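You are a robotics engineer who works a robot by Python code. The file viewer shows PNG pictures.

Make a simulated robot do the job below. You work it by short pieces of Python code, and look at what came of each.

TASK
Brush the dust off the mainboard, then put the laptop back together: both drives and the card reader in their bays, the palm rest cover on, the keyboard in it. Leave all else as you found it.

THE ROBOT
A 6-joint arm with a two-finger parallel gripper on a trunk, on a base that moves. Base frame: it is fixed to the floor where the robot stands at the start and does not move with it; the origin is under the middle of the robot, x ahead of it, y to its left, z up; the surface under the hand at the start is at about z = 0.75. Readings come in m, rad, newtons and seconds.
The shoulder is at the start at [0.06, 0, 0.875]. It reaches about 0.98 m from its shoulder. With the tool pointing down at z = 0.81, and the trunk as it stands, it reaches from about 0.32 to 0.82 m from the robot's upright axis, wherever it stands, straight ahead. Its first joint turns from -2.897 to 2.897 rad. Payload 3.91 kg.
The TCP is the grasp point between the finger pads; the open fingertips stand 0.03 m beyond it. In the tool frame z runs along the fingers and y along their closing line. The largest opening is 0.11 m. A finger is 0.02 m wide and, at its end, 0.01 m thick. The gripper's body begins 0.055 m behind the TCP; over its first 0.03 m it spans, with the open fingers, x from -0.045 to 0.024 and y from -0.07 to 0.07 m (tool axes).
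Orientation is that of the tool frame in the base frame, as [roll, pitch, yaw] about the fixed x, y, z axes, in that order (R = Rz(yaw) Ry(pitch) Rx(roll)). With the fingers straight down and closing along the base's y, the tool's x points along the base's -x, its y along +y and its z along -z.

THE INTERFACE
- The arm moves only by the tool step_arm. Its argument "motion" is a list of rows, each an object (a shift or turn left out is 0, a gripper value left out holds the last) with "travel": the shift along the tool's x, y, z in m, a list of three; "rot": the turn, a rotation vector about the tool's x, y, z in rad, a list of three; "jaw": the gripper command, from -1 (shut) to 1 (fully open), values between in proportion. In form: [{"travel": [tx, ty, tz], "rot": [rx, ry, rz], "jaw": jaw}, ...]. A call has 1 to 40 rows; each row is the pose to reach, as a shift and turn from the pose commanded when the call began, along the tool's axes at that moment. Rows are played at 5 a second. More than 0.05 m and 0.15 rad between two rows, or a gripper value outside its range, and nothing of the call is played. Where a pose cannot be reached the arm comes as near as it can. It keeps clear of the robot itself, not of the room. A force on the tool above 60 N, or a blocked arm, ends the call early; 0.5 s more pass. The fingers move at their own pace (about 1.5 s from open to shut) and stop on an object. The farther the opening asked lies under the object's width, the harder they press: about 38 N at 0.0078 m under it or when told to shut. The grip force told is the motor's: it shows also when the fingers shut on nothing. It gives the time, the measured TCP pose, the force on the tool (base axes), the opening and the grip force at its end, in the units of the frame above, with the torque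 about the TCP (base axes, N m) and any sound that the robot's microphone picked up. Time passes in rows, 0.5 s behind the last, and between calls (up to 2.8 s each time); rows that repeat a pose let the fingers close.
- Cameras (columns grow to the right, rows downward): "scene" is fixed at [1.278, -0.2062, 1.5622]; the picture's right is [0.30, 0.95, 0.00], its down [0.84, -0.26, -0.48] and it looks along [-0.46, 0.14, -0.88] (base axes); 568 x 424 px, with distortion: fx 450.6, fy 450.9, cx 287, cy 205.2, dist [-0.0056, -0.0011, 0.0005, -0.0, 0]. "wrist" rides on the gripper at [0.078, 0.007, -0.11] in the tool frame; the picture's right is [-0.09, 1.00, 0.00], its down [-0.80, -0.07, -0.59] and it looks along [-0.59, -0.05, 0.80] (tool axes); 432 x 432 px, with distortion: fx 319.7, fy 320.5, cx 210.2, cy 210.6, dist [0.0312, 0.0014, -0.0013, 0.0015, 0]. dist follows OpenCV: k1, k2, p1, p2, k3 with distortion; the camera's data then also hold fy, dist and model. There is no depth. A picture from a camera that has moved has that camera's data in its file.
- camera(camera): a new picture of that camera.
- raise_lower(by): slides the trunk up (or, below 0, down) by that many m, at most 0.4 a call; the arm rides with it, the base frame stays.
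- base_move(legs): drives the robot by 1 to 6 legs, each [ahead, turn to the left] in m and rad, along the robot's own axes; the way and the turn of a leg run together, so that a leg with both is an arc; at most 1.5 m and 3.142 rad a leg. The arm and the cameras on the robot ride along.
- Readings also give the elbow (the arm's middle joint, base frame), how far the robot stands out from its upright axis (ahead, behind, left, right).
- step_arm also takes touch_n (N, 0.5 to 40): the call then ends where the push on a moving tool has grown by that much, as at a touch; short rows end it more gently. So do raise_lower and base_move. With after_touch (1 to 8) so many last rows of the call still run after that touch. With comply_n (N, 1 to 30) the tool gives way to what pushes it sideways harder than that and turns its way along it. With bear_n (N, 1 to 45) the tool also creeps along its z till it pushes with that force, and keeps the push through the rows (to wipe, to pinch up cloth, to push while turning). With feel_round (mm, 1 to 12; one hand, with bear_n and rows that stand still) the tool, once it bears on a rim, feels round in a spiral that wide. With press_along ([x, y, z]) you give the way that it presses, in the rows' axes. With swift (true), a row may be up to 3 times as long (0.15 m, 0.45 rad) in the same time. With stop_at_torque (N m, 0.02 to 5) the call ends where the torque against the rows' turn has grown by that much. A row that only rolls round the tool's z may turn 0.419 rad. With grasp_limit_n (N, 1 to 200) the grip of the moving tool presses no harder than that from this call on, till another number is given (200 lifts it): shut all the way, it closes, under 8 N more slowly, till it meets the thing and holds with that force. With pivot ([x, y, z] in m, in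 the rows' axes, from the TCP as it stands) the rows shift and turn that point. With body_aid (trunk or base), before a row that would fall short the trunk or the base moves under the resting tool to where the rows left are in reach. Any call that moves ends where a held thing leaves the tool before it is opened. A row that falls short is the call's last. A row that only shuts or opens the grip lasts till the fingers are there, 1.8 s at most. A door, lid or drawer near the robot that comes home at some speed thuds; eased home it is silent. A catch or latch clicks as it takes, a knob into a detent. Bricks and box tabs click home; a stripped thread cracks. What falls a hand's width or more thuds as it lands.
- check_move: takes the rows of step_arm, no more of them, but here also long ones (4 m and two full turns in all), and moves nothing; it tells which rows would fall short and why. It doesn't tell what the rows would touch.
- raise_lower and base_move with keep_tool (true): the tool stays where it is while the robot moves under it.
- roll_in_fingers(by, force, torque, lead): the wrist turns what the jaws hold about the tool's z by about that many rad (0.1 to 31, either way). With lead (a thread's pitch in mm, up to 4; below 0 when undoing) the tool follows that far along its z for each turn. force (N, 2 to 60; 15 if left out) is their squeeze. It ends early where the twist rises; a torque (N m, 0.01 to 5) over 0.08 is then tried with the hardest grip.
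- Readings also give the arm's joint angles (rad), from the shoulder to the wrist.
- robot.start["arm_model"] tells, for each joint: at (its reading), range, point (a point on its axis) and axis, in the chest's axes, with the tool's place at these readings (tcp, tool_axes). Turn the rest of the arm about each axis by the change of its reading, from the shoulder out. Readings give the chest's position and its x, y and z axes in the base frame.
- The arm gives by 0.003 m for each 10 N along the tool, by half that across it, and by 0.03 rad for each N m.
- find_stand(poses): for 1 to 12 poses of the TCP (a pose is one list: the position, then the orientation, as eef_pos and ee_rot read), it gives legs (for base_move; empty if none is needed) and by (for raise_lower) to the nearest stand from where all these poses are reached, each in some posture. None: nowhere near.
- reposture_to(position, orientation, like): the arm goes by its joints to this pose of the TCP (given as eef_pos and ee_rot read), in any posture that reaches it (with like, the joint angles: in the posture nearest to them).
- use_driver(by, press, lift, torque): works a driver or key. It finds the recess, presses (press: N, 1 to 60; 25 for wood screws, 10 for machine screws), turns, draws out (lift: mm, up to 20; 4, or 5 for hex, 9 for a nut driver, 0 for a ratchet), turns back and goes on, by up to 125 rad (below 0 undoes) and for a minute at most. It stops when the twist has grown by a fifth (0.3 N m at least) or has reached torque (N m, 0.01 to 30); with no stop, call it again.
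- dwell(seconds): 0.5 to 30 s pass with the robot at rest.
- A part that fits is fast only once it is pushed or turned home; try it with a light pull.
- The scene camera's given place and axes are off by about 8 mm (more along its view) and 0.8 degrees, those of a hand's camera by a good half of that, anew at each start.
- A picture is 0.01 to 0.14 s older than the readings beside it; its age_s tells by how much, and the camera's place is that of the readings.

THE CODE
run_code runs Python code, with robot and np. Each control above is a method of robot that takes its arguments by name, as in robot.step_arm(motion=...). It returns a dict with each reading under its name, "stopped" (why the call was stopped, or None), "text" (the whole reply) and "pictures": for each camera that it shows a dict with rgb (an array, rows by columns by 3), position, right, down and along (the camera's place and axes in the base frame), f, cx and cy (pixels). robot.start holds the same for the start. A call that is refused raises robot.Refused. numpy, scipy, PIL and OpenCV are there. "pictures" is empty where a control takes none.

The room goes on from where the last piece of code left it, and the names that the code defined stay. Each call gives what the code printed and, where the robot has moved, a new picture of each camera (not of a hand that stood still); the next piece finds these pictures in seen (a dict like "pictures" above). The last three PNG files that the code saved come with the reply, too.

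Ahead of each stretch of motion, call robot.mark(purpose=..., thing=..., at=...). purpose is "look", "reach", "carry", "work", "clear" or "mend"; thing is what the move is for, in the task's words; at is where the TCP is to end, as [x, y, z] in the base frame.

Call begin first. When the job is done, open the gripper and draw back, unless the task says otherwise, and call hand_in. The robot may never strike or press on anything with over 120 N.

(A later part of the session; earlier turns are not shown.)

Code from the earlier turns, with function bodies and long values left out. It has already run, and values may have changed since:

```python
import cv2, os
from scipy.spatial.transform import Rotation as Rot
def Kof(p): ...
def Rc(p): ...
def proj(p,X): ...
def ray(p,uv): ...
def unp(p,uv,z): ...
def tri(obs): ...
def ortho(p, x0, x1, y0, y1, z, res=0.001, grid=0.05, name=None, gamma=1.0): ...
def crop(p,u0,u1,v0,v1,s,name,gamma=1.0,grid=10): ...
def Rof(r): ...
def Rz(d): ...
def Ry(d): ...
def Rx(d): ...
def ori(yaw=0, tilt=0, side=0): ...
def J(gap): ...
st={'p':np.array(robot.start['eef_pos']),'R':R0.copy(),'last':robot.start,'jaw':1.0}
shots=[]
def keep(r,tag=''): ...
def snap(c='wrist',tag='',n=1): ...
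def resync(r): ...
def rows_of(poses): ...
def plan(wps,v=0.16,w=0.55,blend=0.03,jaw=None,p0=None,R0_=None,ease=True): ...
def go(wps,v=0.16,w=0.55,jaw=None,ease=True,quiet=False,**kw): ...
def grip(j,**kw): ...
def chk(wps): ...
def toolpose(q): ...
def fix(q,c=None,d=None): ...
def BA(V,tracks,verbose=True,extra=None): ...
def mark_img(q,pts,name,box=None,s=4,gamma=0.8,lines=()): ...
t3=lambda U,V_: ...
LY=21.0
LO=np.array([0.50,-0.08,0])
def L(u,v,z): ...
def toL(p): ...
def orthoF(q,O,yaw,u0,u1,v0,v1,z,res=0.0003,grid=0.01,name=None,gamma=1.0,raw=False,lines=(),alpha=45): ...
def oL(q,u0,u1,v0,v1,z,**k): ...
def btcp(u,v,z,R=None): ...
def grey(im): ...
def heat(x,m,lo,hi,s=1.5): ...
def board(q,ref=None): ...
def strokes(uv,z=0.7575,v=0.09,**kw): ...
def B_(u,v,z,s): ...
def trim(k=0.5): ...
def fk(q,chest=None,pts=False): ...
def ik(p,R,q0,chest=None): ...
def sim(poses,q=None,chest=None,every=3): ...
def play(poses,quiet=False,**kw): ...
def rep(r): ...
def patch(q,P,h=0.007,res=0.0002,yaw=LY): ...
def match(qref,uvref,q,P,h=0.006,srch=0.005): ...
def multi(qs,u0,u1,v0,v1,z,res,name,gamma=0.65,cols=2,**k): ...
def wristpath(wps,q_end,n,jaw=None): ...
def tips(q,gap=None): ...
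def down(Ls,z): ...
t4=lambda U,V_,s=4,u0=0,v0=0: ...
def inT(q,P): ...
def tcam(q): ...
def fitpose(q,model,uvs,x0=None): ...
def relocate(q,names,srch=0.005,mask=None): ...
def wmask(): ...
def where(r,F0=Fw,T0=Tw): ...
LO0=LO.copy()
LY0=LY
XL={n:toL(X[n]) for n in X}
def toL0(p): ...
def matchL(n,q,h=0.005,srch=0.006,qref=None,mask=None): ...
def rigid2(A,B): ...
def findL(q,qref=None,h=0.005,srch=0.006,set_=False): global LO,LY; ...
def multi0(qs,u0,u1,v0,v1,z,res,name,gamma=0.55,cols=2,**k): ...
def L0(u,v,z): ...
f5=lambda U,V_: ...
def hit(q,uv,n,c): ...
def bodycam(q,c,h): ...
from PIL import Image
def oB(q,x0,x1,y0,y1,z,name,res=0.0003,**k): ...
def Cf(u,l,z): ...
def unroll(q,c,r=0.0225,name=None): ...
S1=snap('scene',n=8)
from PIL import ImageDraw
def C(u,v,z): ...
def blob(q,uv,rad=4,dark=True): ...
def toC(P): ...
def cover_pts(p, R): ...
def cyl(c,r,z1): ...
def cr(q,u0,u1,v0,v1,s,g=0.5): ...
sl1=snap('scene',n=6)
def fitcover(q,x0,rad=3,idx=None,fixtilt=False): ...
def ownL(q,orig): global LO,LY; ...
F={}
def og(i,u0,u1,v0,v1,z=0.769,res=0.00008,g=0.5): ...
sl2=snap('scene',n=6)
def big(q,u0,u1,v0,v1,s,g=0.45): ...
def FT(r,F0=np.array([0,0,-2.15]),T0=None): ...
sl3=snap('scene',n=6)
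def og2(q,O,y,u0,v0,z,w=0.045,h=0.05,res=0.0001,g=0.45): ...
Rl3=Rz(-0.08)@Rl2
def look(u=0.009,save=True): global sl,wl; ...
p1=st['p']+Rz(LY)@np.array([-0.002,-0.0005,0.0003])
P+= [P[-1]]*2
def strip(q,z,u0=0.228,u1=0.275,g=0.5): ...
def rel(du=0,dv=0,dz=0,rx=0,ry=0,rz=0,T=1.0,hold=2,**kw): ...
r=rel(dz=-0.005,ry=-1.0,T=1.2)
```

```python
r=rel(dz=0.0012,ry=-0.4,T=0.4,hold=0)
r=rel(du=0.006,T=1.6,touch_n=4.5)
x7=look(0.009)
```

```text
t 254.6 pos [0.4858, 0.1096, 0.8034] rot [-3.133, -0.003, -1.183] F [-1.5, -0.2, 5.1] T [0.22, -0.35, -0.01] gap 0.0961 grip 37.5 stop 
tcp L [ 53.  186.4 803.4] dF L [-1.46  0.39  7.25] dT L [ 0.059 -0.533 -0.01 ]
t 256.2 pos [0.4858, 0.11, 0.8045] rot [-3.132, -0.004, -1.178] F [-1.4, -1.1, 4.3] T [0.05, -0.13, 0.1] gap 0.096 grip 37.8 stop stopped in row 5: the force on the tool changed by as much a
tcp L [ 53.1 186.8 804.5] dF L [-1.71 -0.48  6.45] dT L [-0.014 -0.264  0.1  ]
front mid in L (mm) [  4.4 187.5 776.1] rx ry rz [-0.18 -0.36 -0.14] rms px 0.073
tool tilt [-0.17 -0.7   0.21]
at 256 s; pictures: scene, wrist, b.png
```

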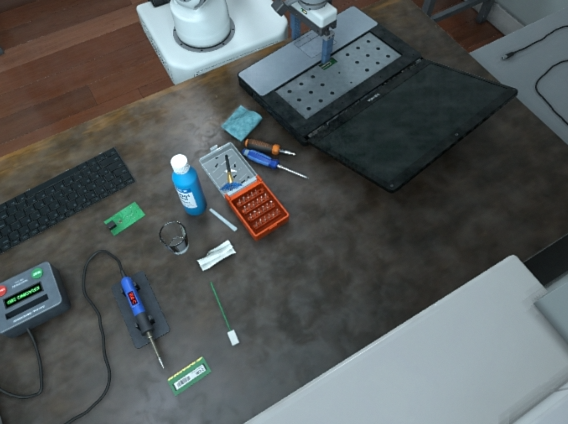

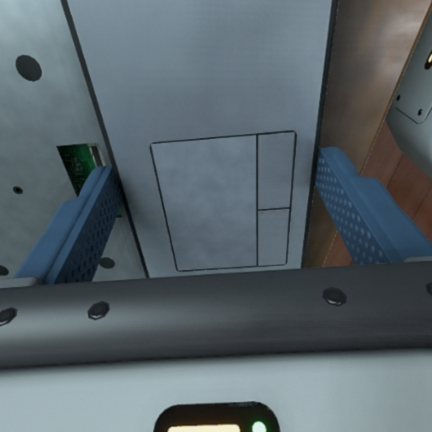

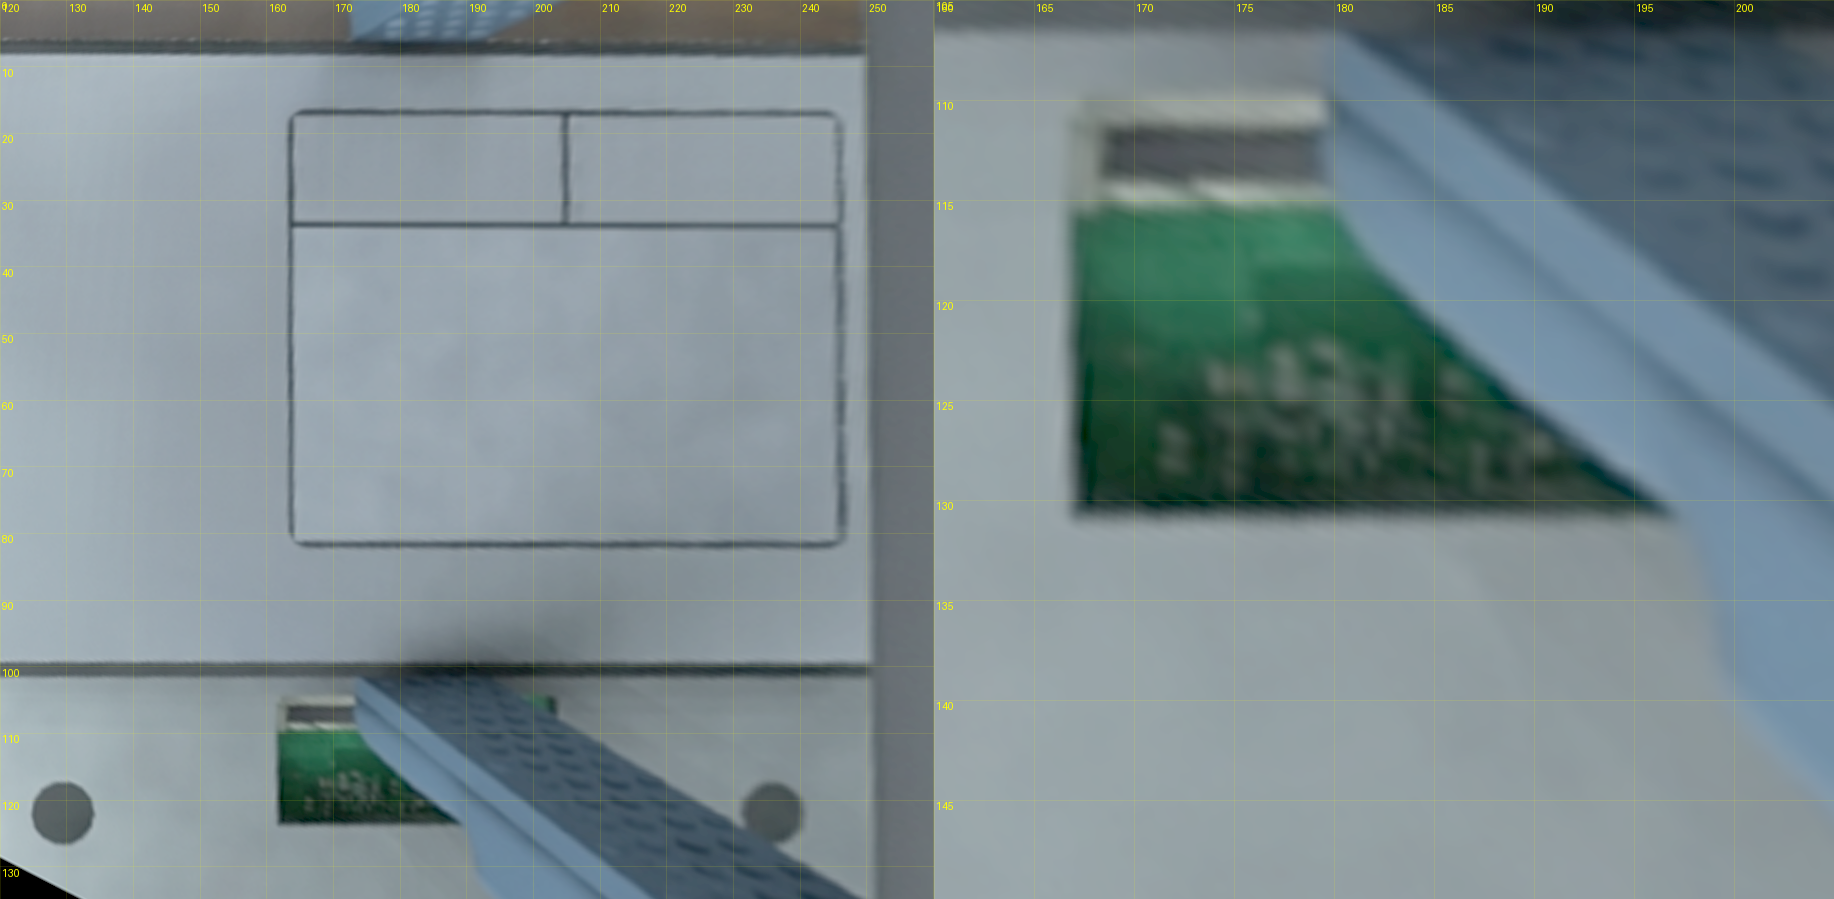

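```python
r=rel(dz=0.0018,ry=-0.3,rz=-0.15,dv=0.0008,T=0.4,hold=2)
r=rel(du=0.006,T=1.6,touch_n=3.5)
x8=look(0.007)
```

```text
t 257.0 pos [0.4853, 0.1121, 0.8035] rot [-3.134, -0.004, -1.18] F [-0.7, -1.3, 0.9] T [-0.01, -0.02, -0.06] gap 0.096 grip 38.0 stop 
    ['mean force: [-0.15, -0.72, 0.81]']
tcp L [ 53.5 188.9 803.5] dF L [-0.41 -0.61  2.96] dT L [-0.027 -0.14  -0.06 ]
t 258.0 pos [0.4863, 0.1123, 0.8045] rot [-3.134, -0.003, -1.18] F [0.5, 0.3, -0.2] T [0.02, 0.04, -0.01] gap 0.096 grip 37.9 stop stopped in row 2: the force on the tool changed by as much a
tcp L [ 54.5 188.7 804.5] dF L [0.58 0.09 1.95] dT L [ 0.024 -0.096 -0.01 ]
front mid in L (mm) [  5.3 189.1 776.2] rx ry rz [-0.18 -0.46 -0.18] rms px 0.073
tool tilt [-0.12 -0.58  0.09]
at 258 s; pictures: scene, wrist, b.png
```

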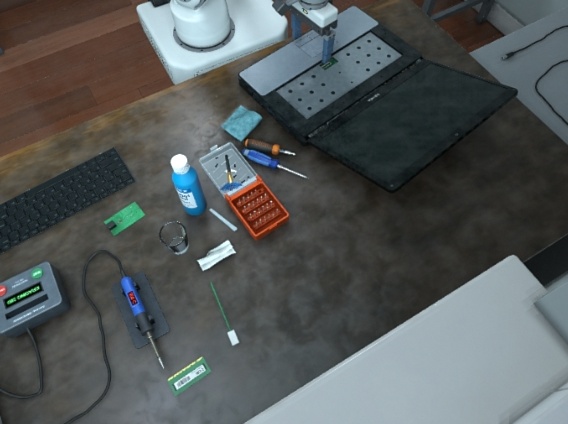

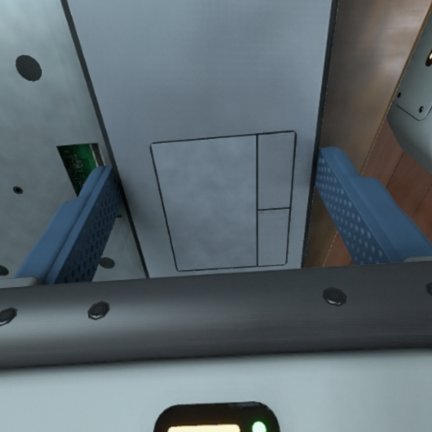

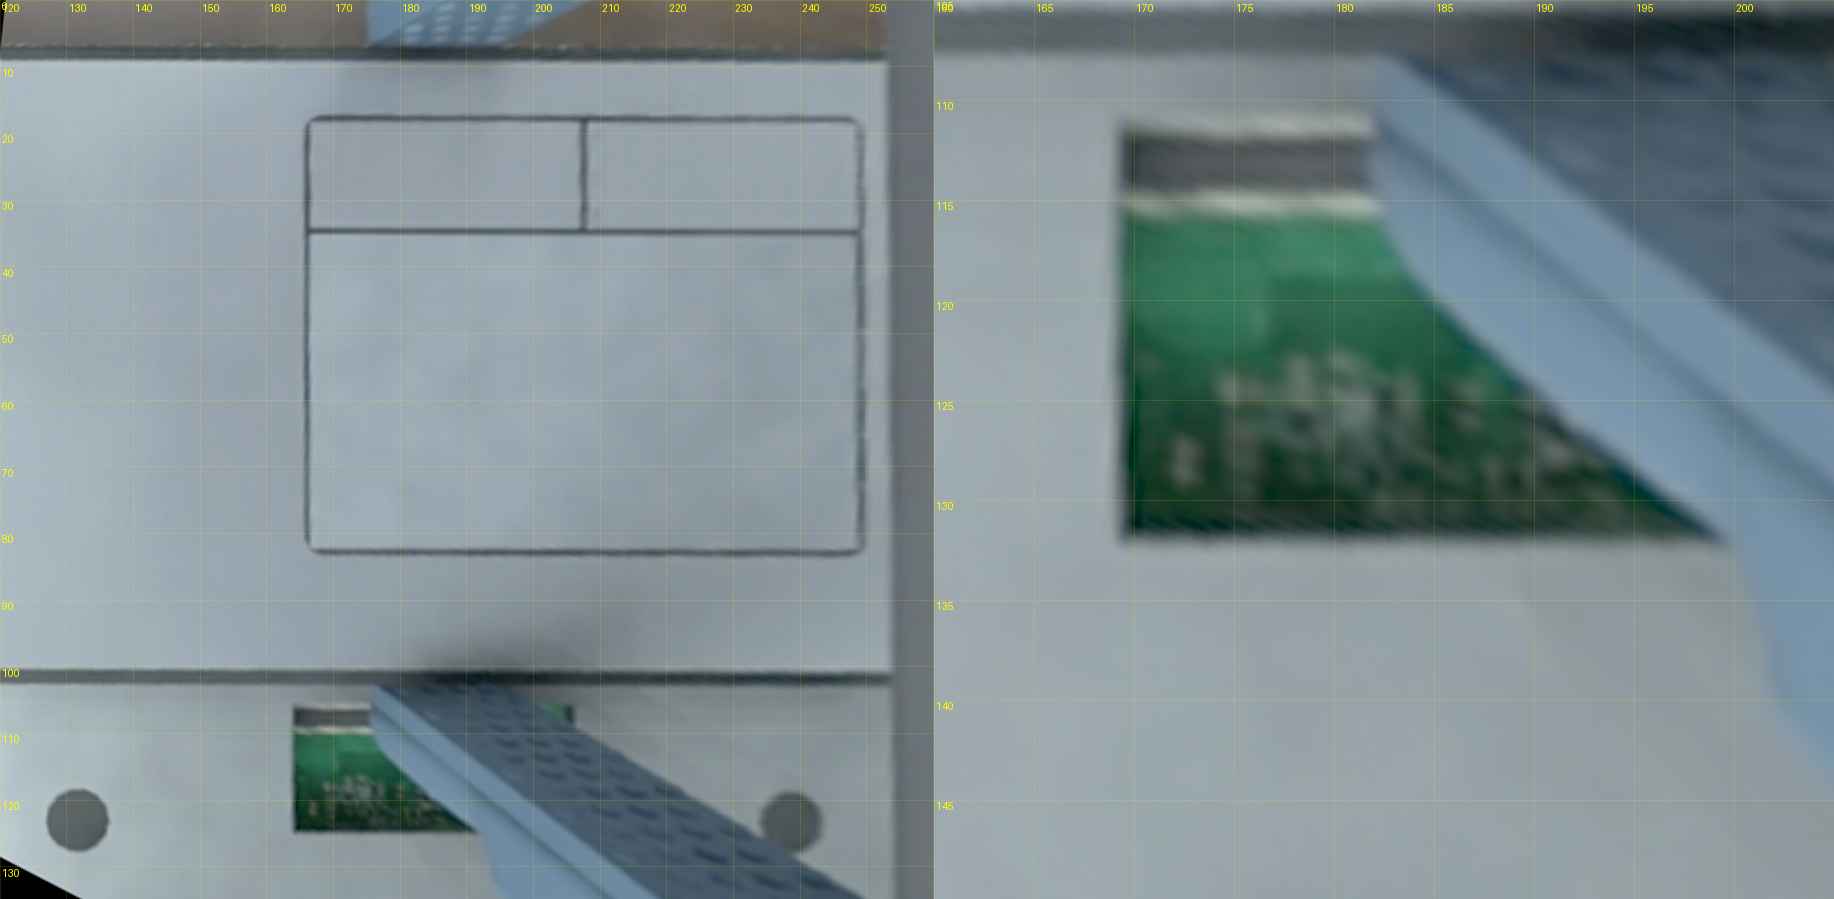

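```python
r=rel(du=0.005,dz=0.0003,T=1.6,touch_n=5)
x9=look(0.009)
```

```text
t 260.1 pos [0.4878, 0.1124, 0.8036] rot [-3.131, -0.001, -1.182] F [0.5, -0.9, 0.3] T [-0.05, -0.1, -0.18] gap 0.0961 grip 37.7 stop stopped in row 8: the force on the tool changed by as much a
tcp L [ 55.9 188.3 803.6] dF L [ 0.12 -1.02  2.45] dT L [-0.094 -0.198 -0.18 ]
front mid in L (mm) [  7.6 189.7 775.2] rx ry rz [-0.13 -0.59 -0.33] rms px 0.073
tool tilt [-0.   -0.76 -0.02]
at 260 s; pictures: scene, wrist, b.png
```

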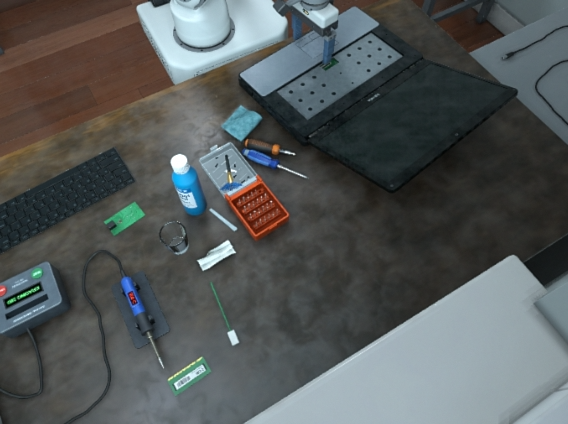

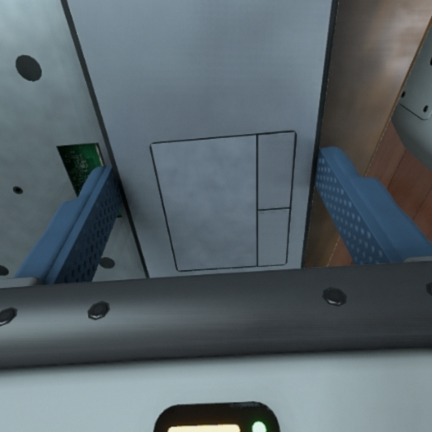

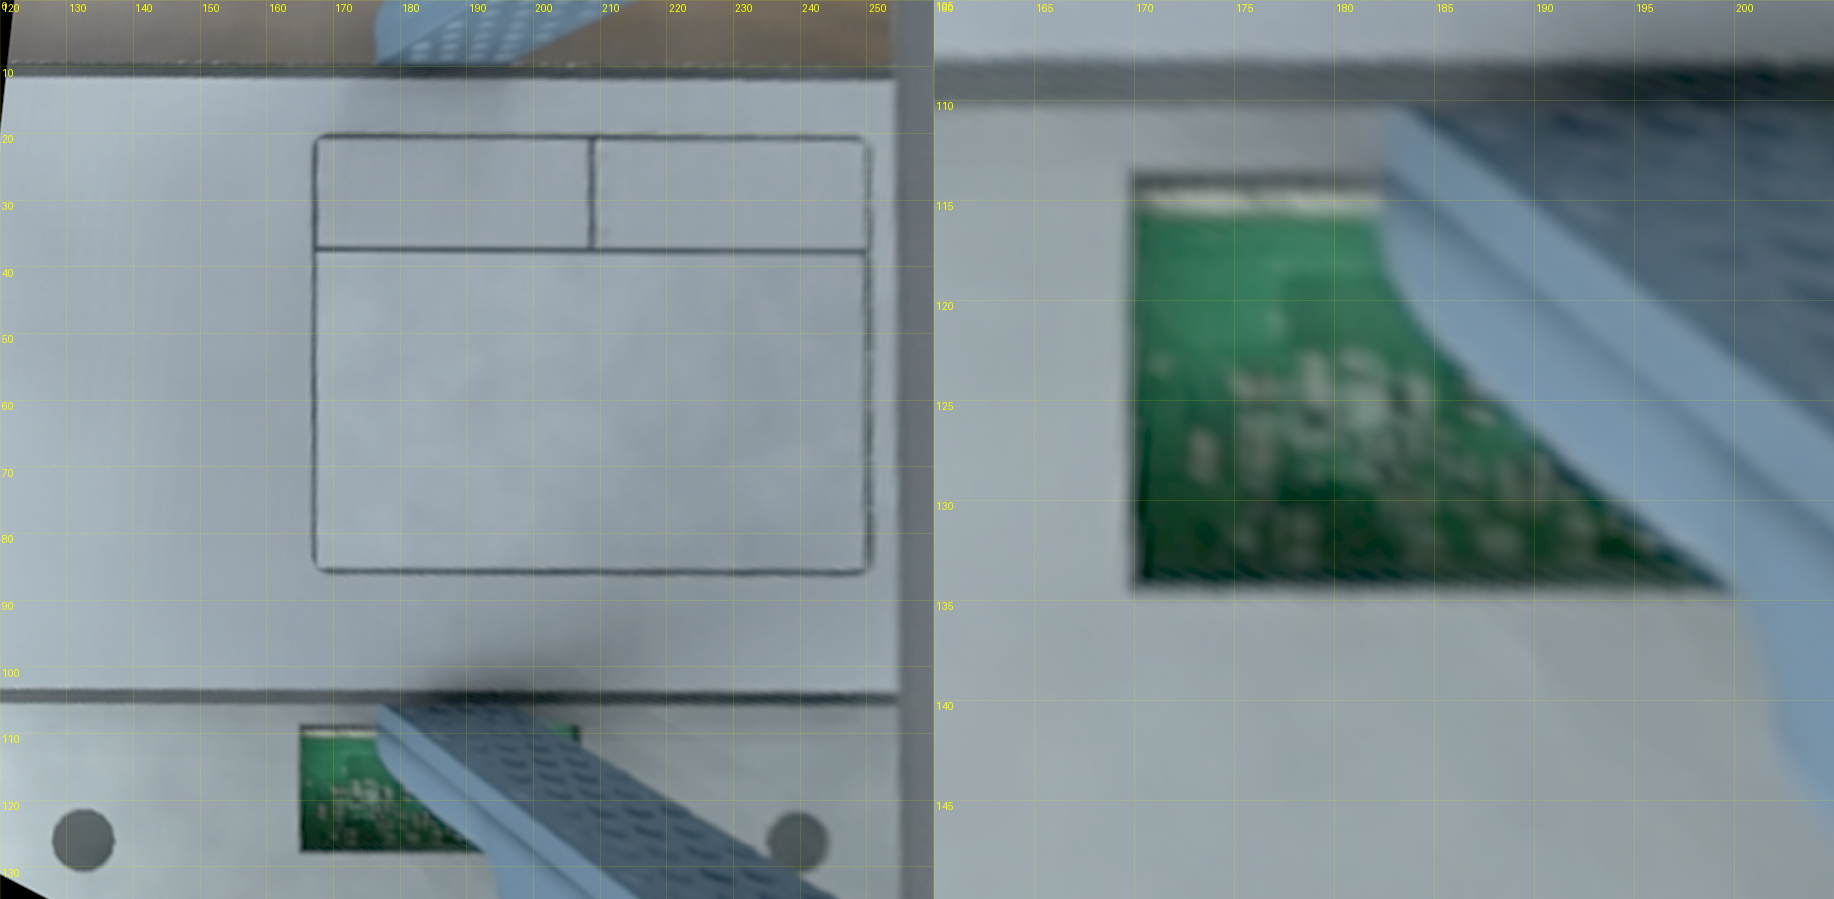

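```python
robot.mark(purpose='work',thing='palm rest cover',at=[float(x) for x in st['p']-[0,0,0.002]])
r=rel(dz=-0.0055,ry=2.0,T=1.4,hold=3)
print(r['text'])
x10=look(0.009)
```

```text
t 262.2 pos [0.4878, 0.1124, 0.8036] rot [-3.133, -0.001, -1.182] F [-2.5, -2.5, 16.3] T [0.45, -0.98, -0.01] gap 0.096 grip 37.7 stop 
    ['mean force: [-2.13, -2.75, 15.93]']
tcp L [ 55.9 188.3 803.6] dF L [-3.02 -1.72 18.08] dT L [ 0.03  -1.203 -0.01 ]
t: 262.2
eef_pos: [0.4878, 0.1124, 0.8036]
ee_rot: [-3.133, -0.001, -1.182]
wrist_force: [-2.5, -2.5, 16.3]
mean force: [-2.13, -2.75, 15.93]
ft_torque: [0.45, -0.98, -0.01]
finger_gap: 0.096
grip_force: 37.7
joint angles: [-0.614, 0.033, 0.0, 2.428, -0.009, 0.672, -1.15]
elbow: [0.3062, -0.0757, 1.274]
joints allow a turn about the tool's z of: [4.189, -1.745]
trunk travel left (down, up): [-0.3, 0.31]
robot x, y, heading: [0.2123, -0.123, 0.192]
stands out: [0.381, 0.26, 0.263, 0.263]
chest position: [0.2121, -0.1252, 0.8743]
chest axes: [[0.9821, 0.1884, 0.001], [-0.1884, 0.9821, 0.0005], [-0.0008, -0.0006, 1.0]]
front mid in L (mm) [  7.3 190.1 774.8] rx ry rz [-0.09 -0.55 -0.35] rms px 0.094
tool tilt [-0.   -0.64 -0.02]
at 262 s; pictures: scene, wrist, b.png
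```

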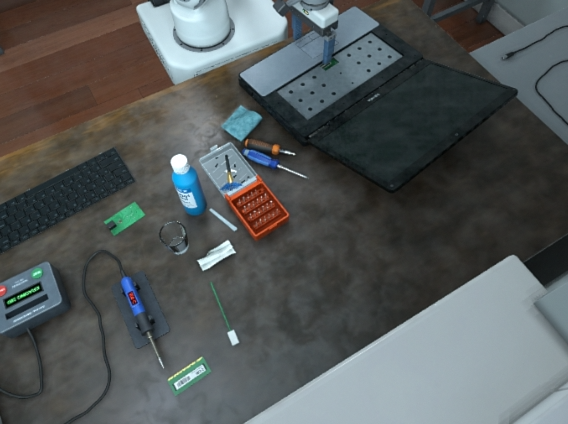

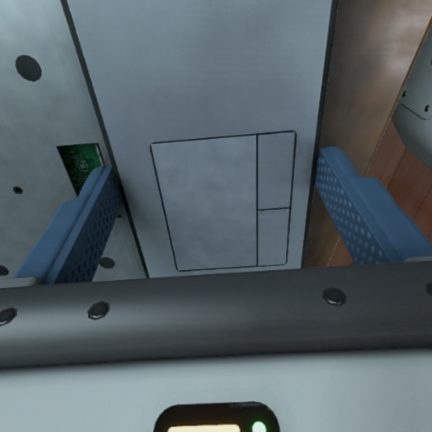

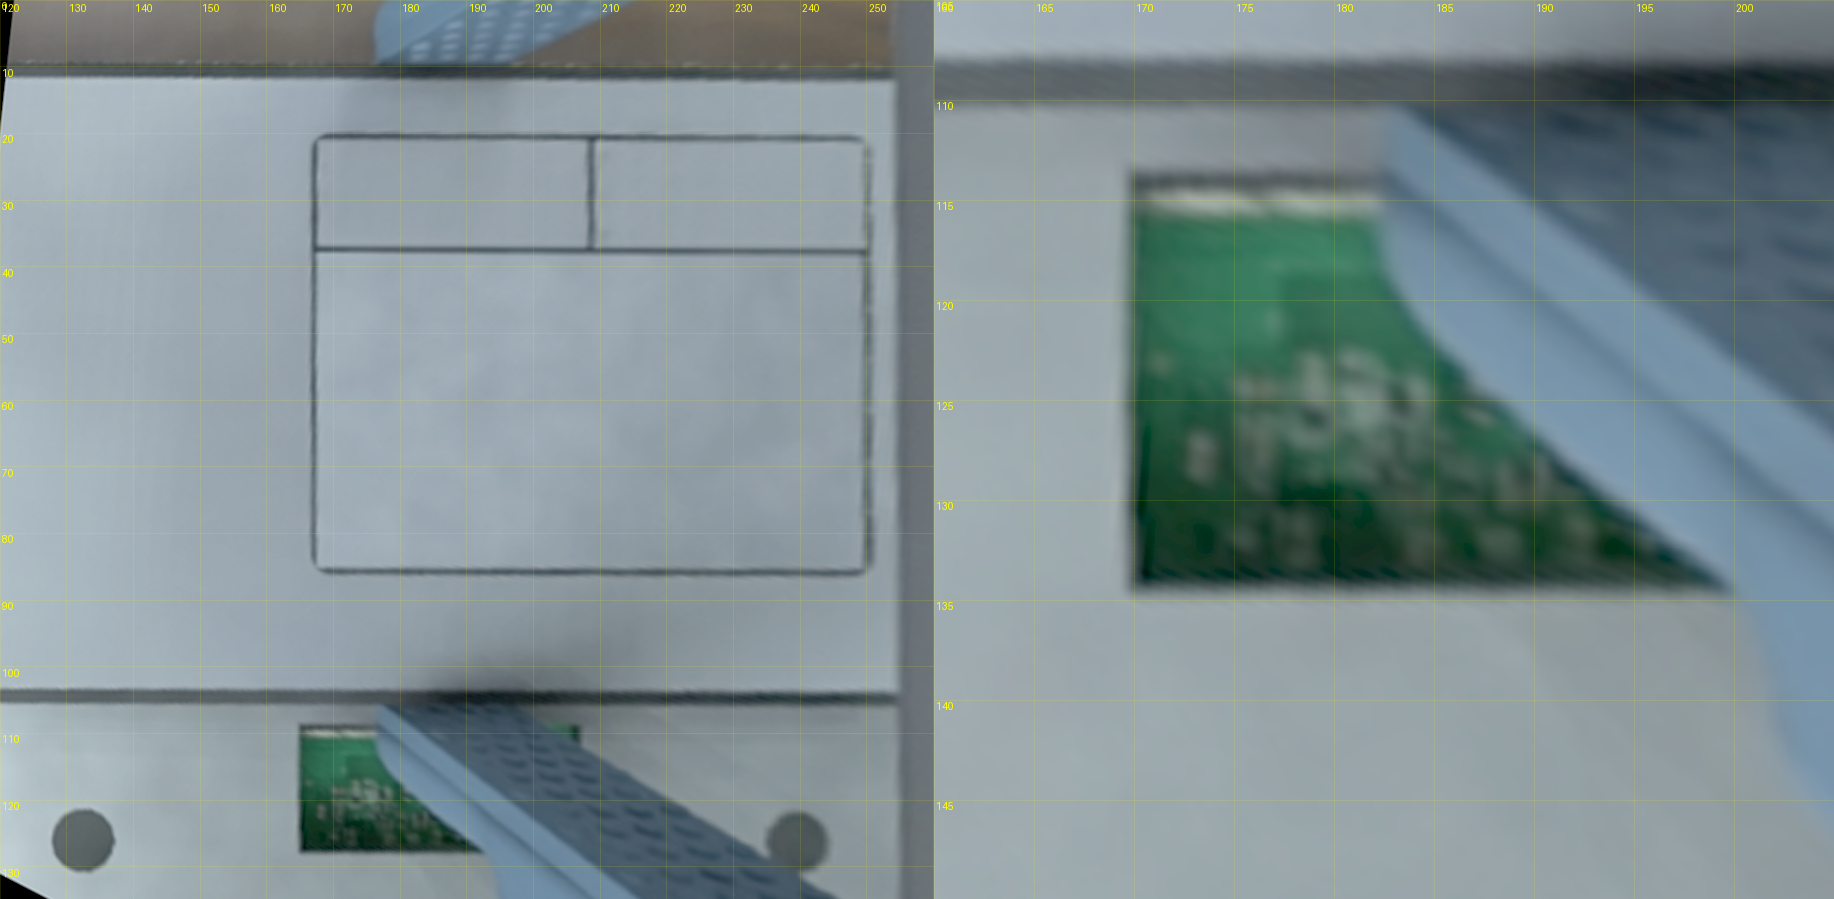

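```python
r=rel(dz=-0.005,ry=1.8,du=-0.0004,dv=-0.0003,T=1.2,hold=3)
x11=look(0.008)
```

```text
t 264.1 pos [0.4879, 0.1124, 0.8035] rot [-3.133, 0.0, -1.182] F [-4.7, -4.5, 28.7] T [0.58, -1.81, -0.06] gap 0.096 grip 37.4 stop 
    ['mean force: [-3.82, -3.55, 28.09]']
tcp L [ 56.  188.2 803.5] dF L [-4.89 -1.82 30.24] dT L [-0.167 -2.019 -0.06 ]
front mid in L (mm) [  7.3 190.2 774.7] rx ry rz [-0.08 -0.53 -0.36] rms px 0.099
tool tilt [ 0.05 -0.64 -0.02]
at 264 s; pictures: scene, wrist, b.png
```

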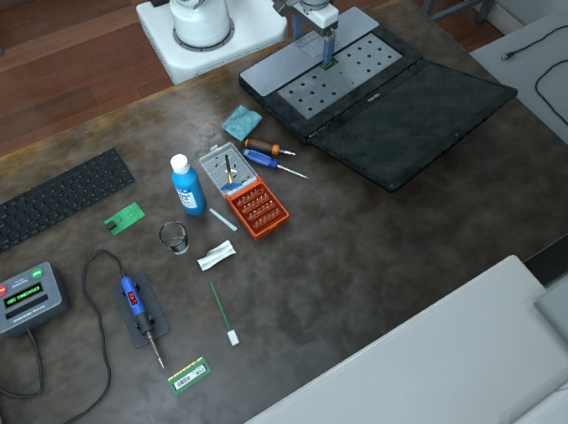

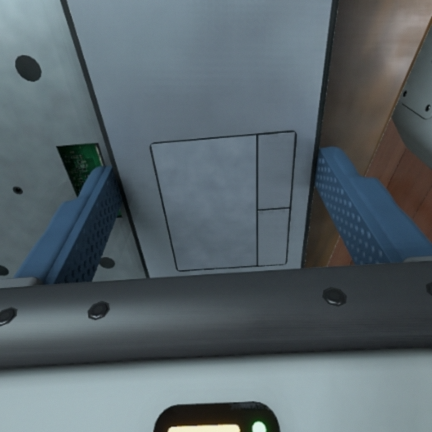

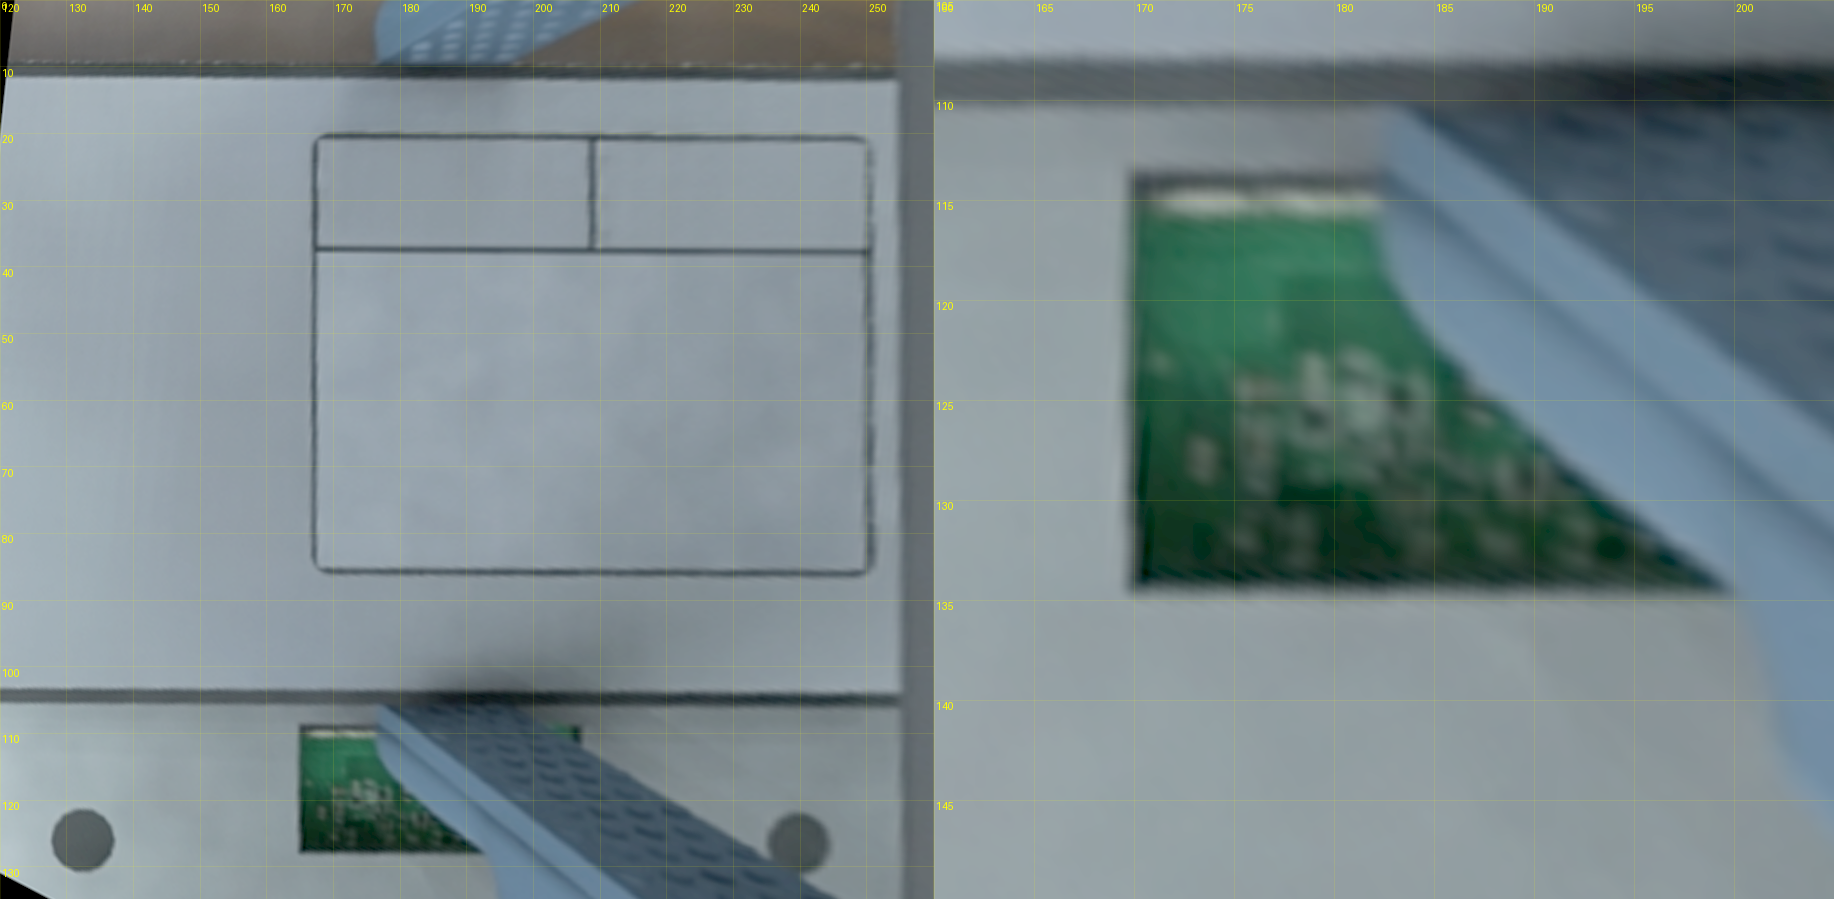

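```python
from scipy.ndimage import gaussian_filter
def patchL(q,O,y,c,h,res=0.0003):
    return orthoF(q,O,y,c[0]-h,c[0]+h-1e-9,c[1]-h,c[1]+h-1e-9,c[2],res=res,raw=True).astype(np.float32)
def match2(qa,Oa,ya,qb,Ob_,yb_,c,h=0.008,s_=0.005,blur=(0,0),res=0.0003):
    T=patchL(qa,Oa,ya,c,h,res);I=patchL(qb,Ob_,yb_,c,h+s_,res)
    if blur[0]:T=gaussian_filter(T,(blur[0]/res,blur[0]/res,0))
    if blur[1]:I=gaussian_filter(I,(blur[1]/res,blur[1]/res,0))
    m=cv2.matchTemplate(I,T,cv2.TM_CCOEFF_NORMED);_,mv,_,(x,y)=cv2.minMaxLoc(m)
    if min(x,y)<1 or max(x,y)>m.shape[0]-2: return None,mv
    sp=lambda a_,b_,c_:0.5*(a_-c_)/(a_-2*b_+c_)
    return np.array([(y+sp(*m[y-1:y+2,x]))*res-s_,(x+sp(*m[y,x-1:x+2]))*res-s_]),mv
BB=[]
for n,i in[('h2',7),('h3',7),('h4',7),('h6',7),('circ',7),('ch3',7),('wc',7),('h7',8),('h8',8),('h9',8),('h10',8),('blue',8),('wc3',8),('fanw',8),('cpu1',25),('cpu2',25),('cpu3',25),('wc2',25),('osq',8)]:
    d,mv=match2(shots[i],LO0,LY0,S1,LO,LY,XL[n],blur=(0.0011,0))
    print(n,np.round(XL[n]*1000),None if d is None else np.round(d*1000,2),round(mv,2))
    if d is not None and mv>0.8: BB.append(np.r_[XL[n][:2],d])
BB=np.array(BB);A_=np.c_[np.ones(len(BB)),BB[:,0]-0.16,BB[:,1]-0.188];cf=np.linalg.lstsq(A_,BB[:,2:],rcond=None)[0];print(np.round(cf*1000,2),np.round((A_@cf-BB[:,2:]).std(0)*1000,2))
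```

```text
h2 [ 65. 139. 765.] None -0.03
h3 [113. 137. 765.] None 0.14
h4 [141. 138. 765.] None 0.21
h6 [102. 214. 765.] [-1.2  -0.37] 0.7
circ [141. 185. 765.] [0.15 0.26] 0.96
ch3 [ 89. 147. 766.] None 0.42
wc [114. 159. 766.] [-0.64 -0.69] 0.82
h7 [ 20. 267. 765.] [-0.37  0.15] 0.81
h8 [111. 281. 765.] [0.28 0.2 ] 0.71
h9 [111. 359. 765.] [-0.39  0.72] 0.87
h10 [162. 358. 766.] [0.45 0.08] 0.93
blue [143. 298. 768.] [-0.31  0.32] 0.98
wc3 [153. 322. 767.] [-0.13  0.12] 0.96
fanw [184. 357. 767.] [-0.44  0.05] 0.97
cpu1 [147. 216. 767.] [ 0.13 -0.2 ] 0.94
cpu2 [190. 215. 767.] [-0.33  0.66] 0.91
cpu3 [147. 261. 767.] [ 0.27 -0.34] 0.88
wc2 [185. 130. 767.] [-0.03  0.02] 0.94
osq [ 40. 215. 765.] [-0.21  0.31] 0.68
[[-0.11 -0.03]
 [ 2.09  0.8 ]
 [ 0.19  1.88]] [0.3  0.35]
at 264 s; pictures: none, as the robot has not moved
```

```python
def height(i,c,h=0.008,z0=0.769,O=None):
    O_,y_=F[i] if O is None else O
    ca=Rz(y_).T@(fix(shots[i])['position']-O_);cs=toL(fix(S1)['position'])
    z=z0
    for it in range(3):
        d,mv=match2(shots[i],O_,y_,S1,LO,LY,[c[0],c[1],z],h=h,blur=(0.0011,0))
        if d is None: return None,mv
        k=(np.array(c)-cs[:2])/(cs[2]-z)-(np.array(c)-ca[:2])/(ca[2]-z)
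        dz=d@k/(k@k);z+=dz
    return round(z*1000,1),round(mv,2),np.round((d-k*dz)*1000,1)
F[22]=(LO0,LY0)
for n,i,c,h in[('reader cage end',70,(0.043,0.056),0.010),('reader cage',70,(0.052,0.052),0.008),('reader pcb',70,(0.032,0.075),0.008),('optical label',70,(0.104,0.085),0.01),('optical label2',70,(0.165,0.085),0.01),('optical label3',70,(0.108,0.028),0.01),
   ('hdd',60,(0.085,0.340),0.007),('hdd2',60,(0.055,0.362),0.007),('hdd3',74,(0.04,0.285),0.008),('Lplate',20,(0.236,0.022),0.008),('Lplate',25,(0.236,0.022),0.008),('Lplate2',20,(0.235,0.050),0.007),('Rplate',23,(0.238,0.360),0.008),('Rplate2',23,(0.230,0.292),0.007),('Rplate3',23,(0.234,0.335),0.008),
   ('port',23,(0.207,0.358),0.008),('port2',23,(0.223,0.360),0.006),('jack',25,(0.219,0.012),0.007),('bracket',22,(0.233,0.190),0.008),('bracket2',22,(0.225,0.230),0.008),('cable',23,(0.215,0.295),0.008),('cable2',23,(0.185,0.290),0.008),('redcable',25,(0.205,0.165),0.008),('kbconn',7,(0.112,0.18),0.01)]:
    print(n,i,height(i,c,h))
```

```text
reader cage end 70 (np.float64(771.4), 0.87, array([0., 0.]))
reader cage 70 (np.float64(771.4), 0.86, array([-0.1, -0.2]))
reader pcb 70 (np.float64(770.4), 0.9, array([0.3, 1.4]))
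optical label 70 (np.float64(768.6), 0.94, array([0.1, 0.6]))
optical label2 70 (np.float64(768.7), 0.96, array([0. , 0.3]))
optical label3 70 (np.float64(768.5), 0.84, array([-0.1, -0.4]))
hdd 60 (None, 0.660555362701416)
hdd2 60 (None, 0.7595339417457581)
hdd3 74 (np.float64(766.2), 0.62, array([0.3, 0.3]))
Lplate 20 (np.float64(771.5), 0.89, array([0.3, 0.4]))
Lplate 25 (np.float64(771.3), 0.85, array([0.2, 0.3]))
Lplate2 20 (np.float64(770.1), 0.8, array([-0.3, -0.6]))
Rplate 23 (np.float64(767.9), 0.92, array([0.2, 0.3]))
Rplate2 23 (np.float64(767.7), 0.97, array([-0.2, -0.3]))
Rplate3 23 (np.float64(768.7), 0.96, array([0.9, 1.3]))
port 23 (np.float64(766.8), 0.78, array([0.1, 0.2]))
port2 23 (np.float64(767.4), 0.96, array([0.2, 0.4]))
jack 25 (np.float64(767.4), 0.9, array([-0.6, -0.8]))
bracket 22 (np.float64(766.5), 0.95, array([-0.1, -0.1]))
bracket2 22 (np.float64(766.6), 0.86, array([-0.4, -0.5]))
cable 23 (np.float64(769.4), 0.95, array([-0.8, -0.8]))
cable2 23 (np.float64(767.4), 0.92, array([-1.1, -1. ]))
redcable 25 (np.float64(767.5), 0.89, array([-0.1, -0.2]))
kbconn 7 (np.float64(766.6), 0.87, array([0.3, 0.9]))
at 264 s; pictures: none, as the robot has not moved
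```

```python
import matplotlib
matplotlib.use('Agg');import matplotlib.pyplot as plt
```

```text
Traceback (most recent call last):
  File "code129", line 1, in <module>
    import matplotlib
ModuleNotFoundError: No module named 'matplotlib'
at 264 s; pictures: none, as the robot has not moved
```

```python
def K(a,b,z,O=None,y=None):  # laptop's own axes: a back from the base's front edge, b from its centre line
    O=LO if O is None else O;y=LY if y is None else y
    a,b=np.broadcast_arrays(np.asarray(a,float),np.asarray(b,float));c,s_=np.cos(np.radians(-0.33)),np.sin(np.radians(-0.33))
    u=0.0113+c*a-s_*b;v=0.188+s_*a+c*b
    return np.stack([u,v,np.full_like(u,z)],-1)@Rz(y).T+np.array([O[0],O[1],0])
def prof(q,across,along,z,axis,O=None,y=None):
    t=np.arange(across[0],across[1],0.0001);l=np.arange(along[0],along[1],0.0005);Tt,Ll=np.meshgrid(t,l)
    P=K(Tt,Ll,z,O,y) if axis=='a' else K(Ll,Tt,z,O,y)
    uv=proj(fix(q),P).astype(np.float32);im=cv2.remap(q['rgb'],uv[...,0],uv[...,1],cv2.INTER_CUBIC).astype(float)
    return t*1000,im.mean(0)
def plots(items,name,cols=3,W=600,H=300):
    rows=(len(items)+cols-1)//cols;I=Image.new('RGB',(W*cols,H*rows),'white');D=ImageDraw.Draw(I)
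    for k,(title,curves) in enumerate(items):
        x0,y0=(k%cols)*W,(k//cols)*H;t=curves[0][1][0];D.text((x0+5,y0+3),title,fill='black')
        mx=max(c[1][1].mean(1).max() for c in curves)*1.05
        X=lambda a:x0+20+(a-t[0])/(t[-1]-t[0])*(W-40)
        for a in range(int(np.ceil(t[0])),int(t[-1])+1):
            D.line([(X(a),y0+20),(X(a),y0+H-20)],fill=(200,200,200) if a%5==0 else (238,238,238))
            if a%5==0:D.text((X(a)-8,y0+H-18),str(a),fill='black')
        for j,(lab,(tt,v)) in enumerate(curves):
            col=['red','blue','green','purple','orange'][j];D.text((x0+200+80*j,y0+3),lab,fill=col)
            D.line([(X(a),y0+H-20-b/mx*(H-45)) for a,b in zip(tt,v.mean(1))],fill=col,width=2)
    I.save(name)
S2=snap('scene',n=10);z=0.768
plots([('front edge, b -150..-60',[('S1',prof(S1,(-0.012,0.012),(-0.17,-0.15),z,'a')),('7',prof(shots[7],(-0.012,0.012),(-0.17,-0.15),z,'a',*F[7]))]),
('front edge b 90..170',[('S1',prof(S1,(-0.012,0.012),(0.09,0.17),z,'a')),('8',prof(shots[8],(-0.012,0.012),(0.09,0.17),z,'a',*F[8])),('18',prof(shots[18],(-0.012,0.012),(0.09,0.17),z,'a',*F[18]))]),
('right edge a 20..110',[('S1',prof(S1,(0.178,0.205),(0.02,0.11),z,'b')),('8',prof(shots[8],(0.178,0.205),(0.02,0.11),z,'b',*F[8])),('60',prof(shots[60],(0.178,0.205),(0.02,0.11),z,'b',*F[60])),('cover',prof(S2,(0.178,0.205),(0.02,0.08),z,'b'))]),
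('right edge a 110..220',[('S1',prof(S1,(0.178,0.205),(0.11,0.22),z,'b')),('cover',prof(S2,(0.178,0.205),(0.11,0.22),z,'b'))]),
('left edge a 15..50',[('S1',prof(S1,(-0.21,-0.175),(0.015,0.05),z,'b')),('cover',prof(S2,(-0.21,-0.175),(0.015,0.05),z,'b')),('7',prof(shots[7],(-0.21,-0.175),(0.015,0.05),z,'b',*F[7]))]),
('left edge a 195..228',[('S1',prof(S1,(-0.21,-0.175),(0.195,0.228),z,'b')),('cover',prof(S2,(-0.21,-0.175),(0.195,0.228),z,'b')),('25',prof(shots[25],(-0.21,-0.175),(0.195,0.228),z,'b',*F[25]))]),
('cover back edge hovering (z .7994)',[('sl1',prof(sl1,(0.222,0.245),(-0.14,-0.06),0.7994,'a')),('sl1b',prof(sl1,(0.222,0.245),(-0.035,0.02),0.7994,'a')),('sl1c',prof(sl1,(0.222,0.245),(-0.18,-0.155),0.7994,'a'))]),
('cover front edge hovering',[('sl1',prof(sl1,(-0.015,0.008),(-0.14,-0.1),0.7994,'a')),('sl1',prof(sl1,(-0.015,0.008),(0.13,0.16),0.7994,'a'))]),
('cover right edge hovering',[('sl1',prof(sl1,(0.178,0.205),(0.11,0.22),0.7994,'b'))])],'a.png')
```

```text
at 264 s; pictures: a.png
```

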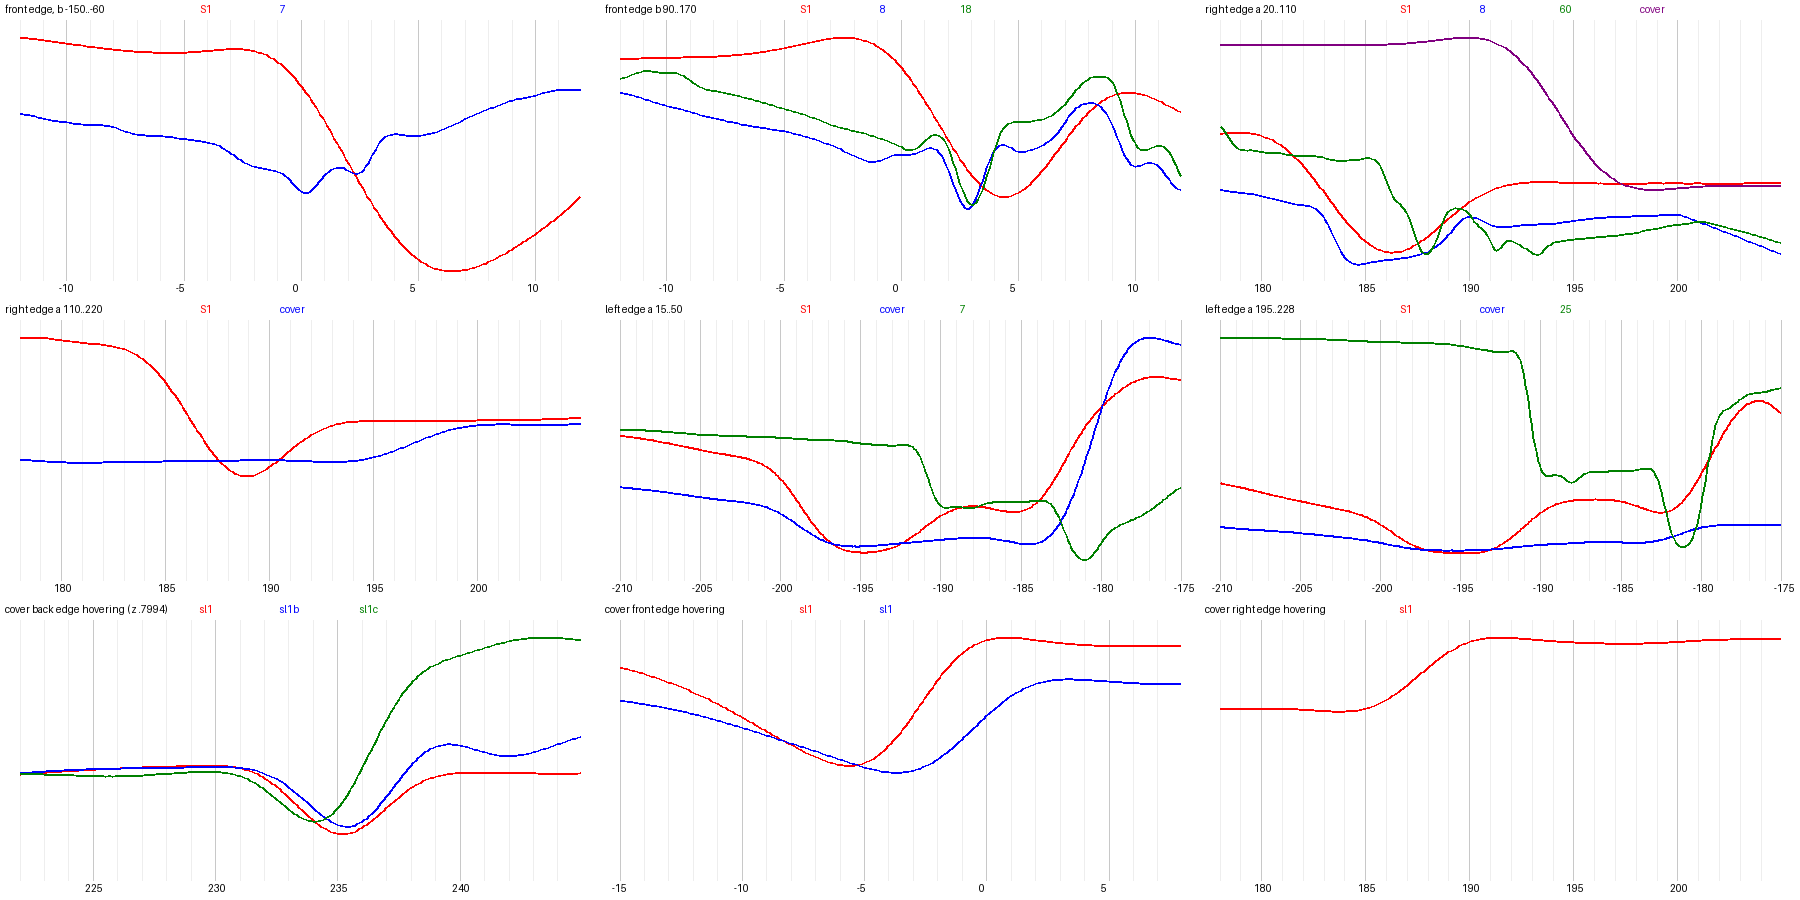

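```python
r=rel(dz=0.0062,ry=-4.1,du=0.0004,dv=0.0003,T=1.4,hold=3)
x12=look(0.008)
```

```text
t 266.2 pos [0.4876, 0.1125, 0.8033] rot [-3.128, -0.004, -1.182] F [-0.8, -1.5, 13.4] T [-0.13, -0.18, -0.04] gap 0.0961 grip 37.6 stop 
    ['mean force: [-2.14, -0.46, 13.38]']
tcp L [ 55.7 188.4 803.3] dF L [-2.15  0.39 15.53] dT L [-0.199 -0.242 -0.04 ]
front mid in L (mm) [  7.6 189.8 775. ] rx ry rz [-0.5  -0.8  -0.36] rms px 0.077
tool tilt [-0.18 -0.93 -0.02]
at 266 s; pictures: scene, wrist, b.png
```

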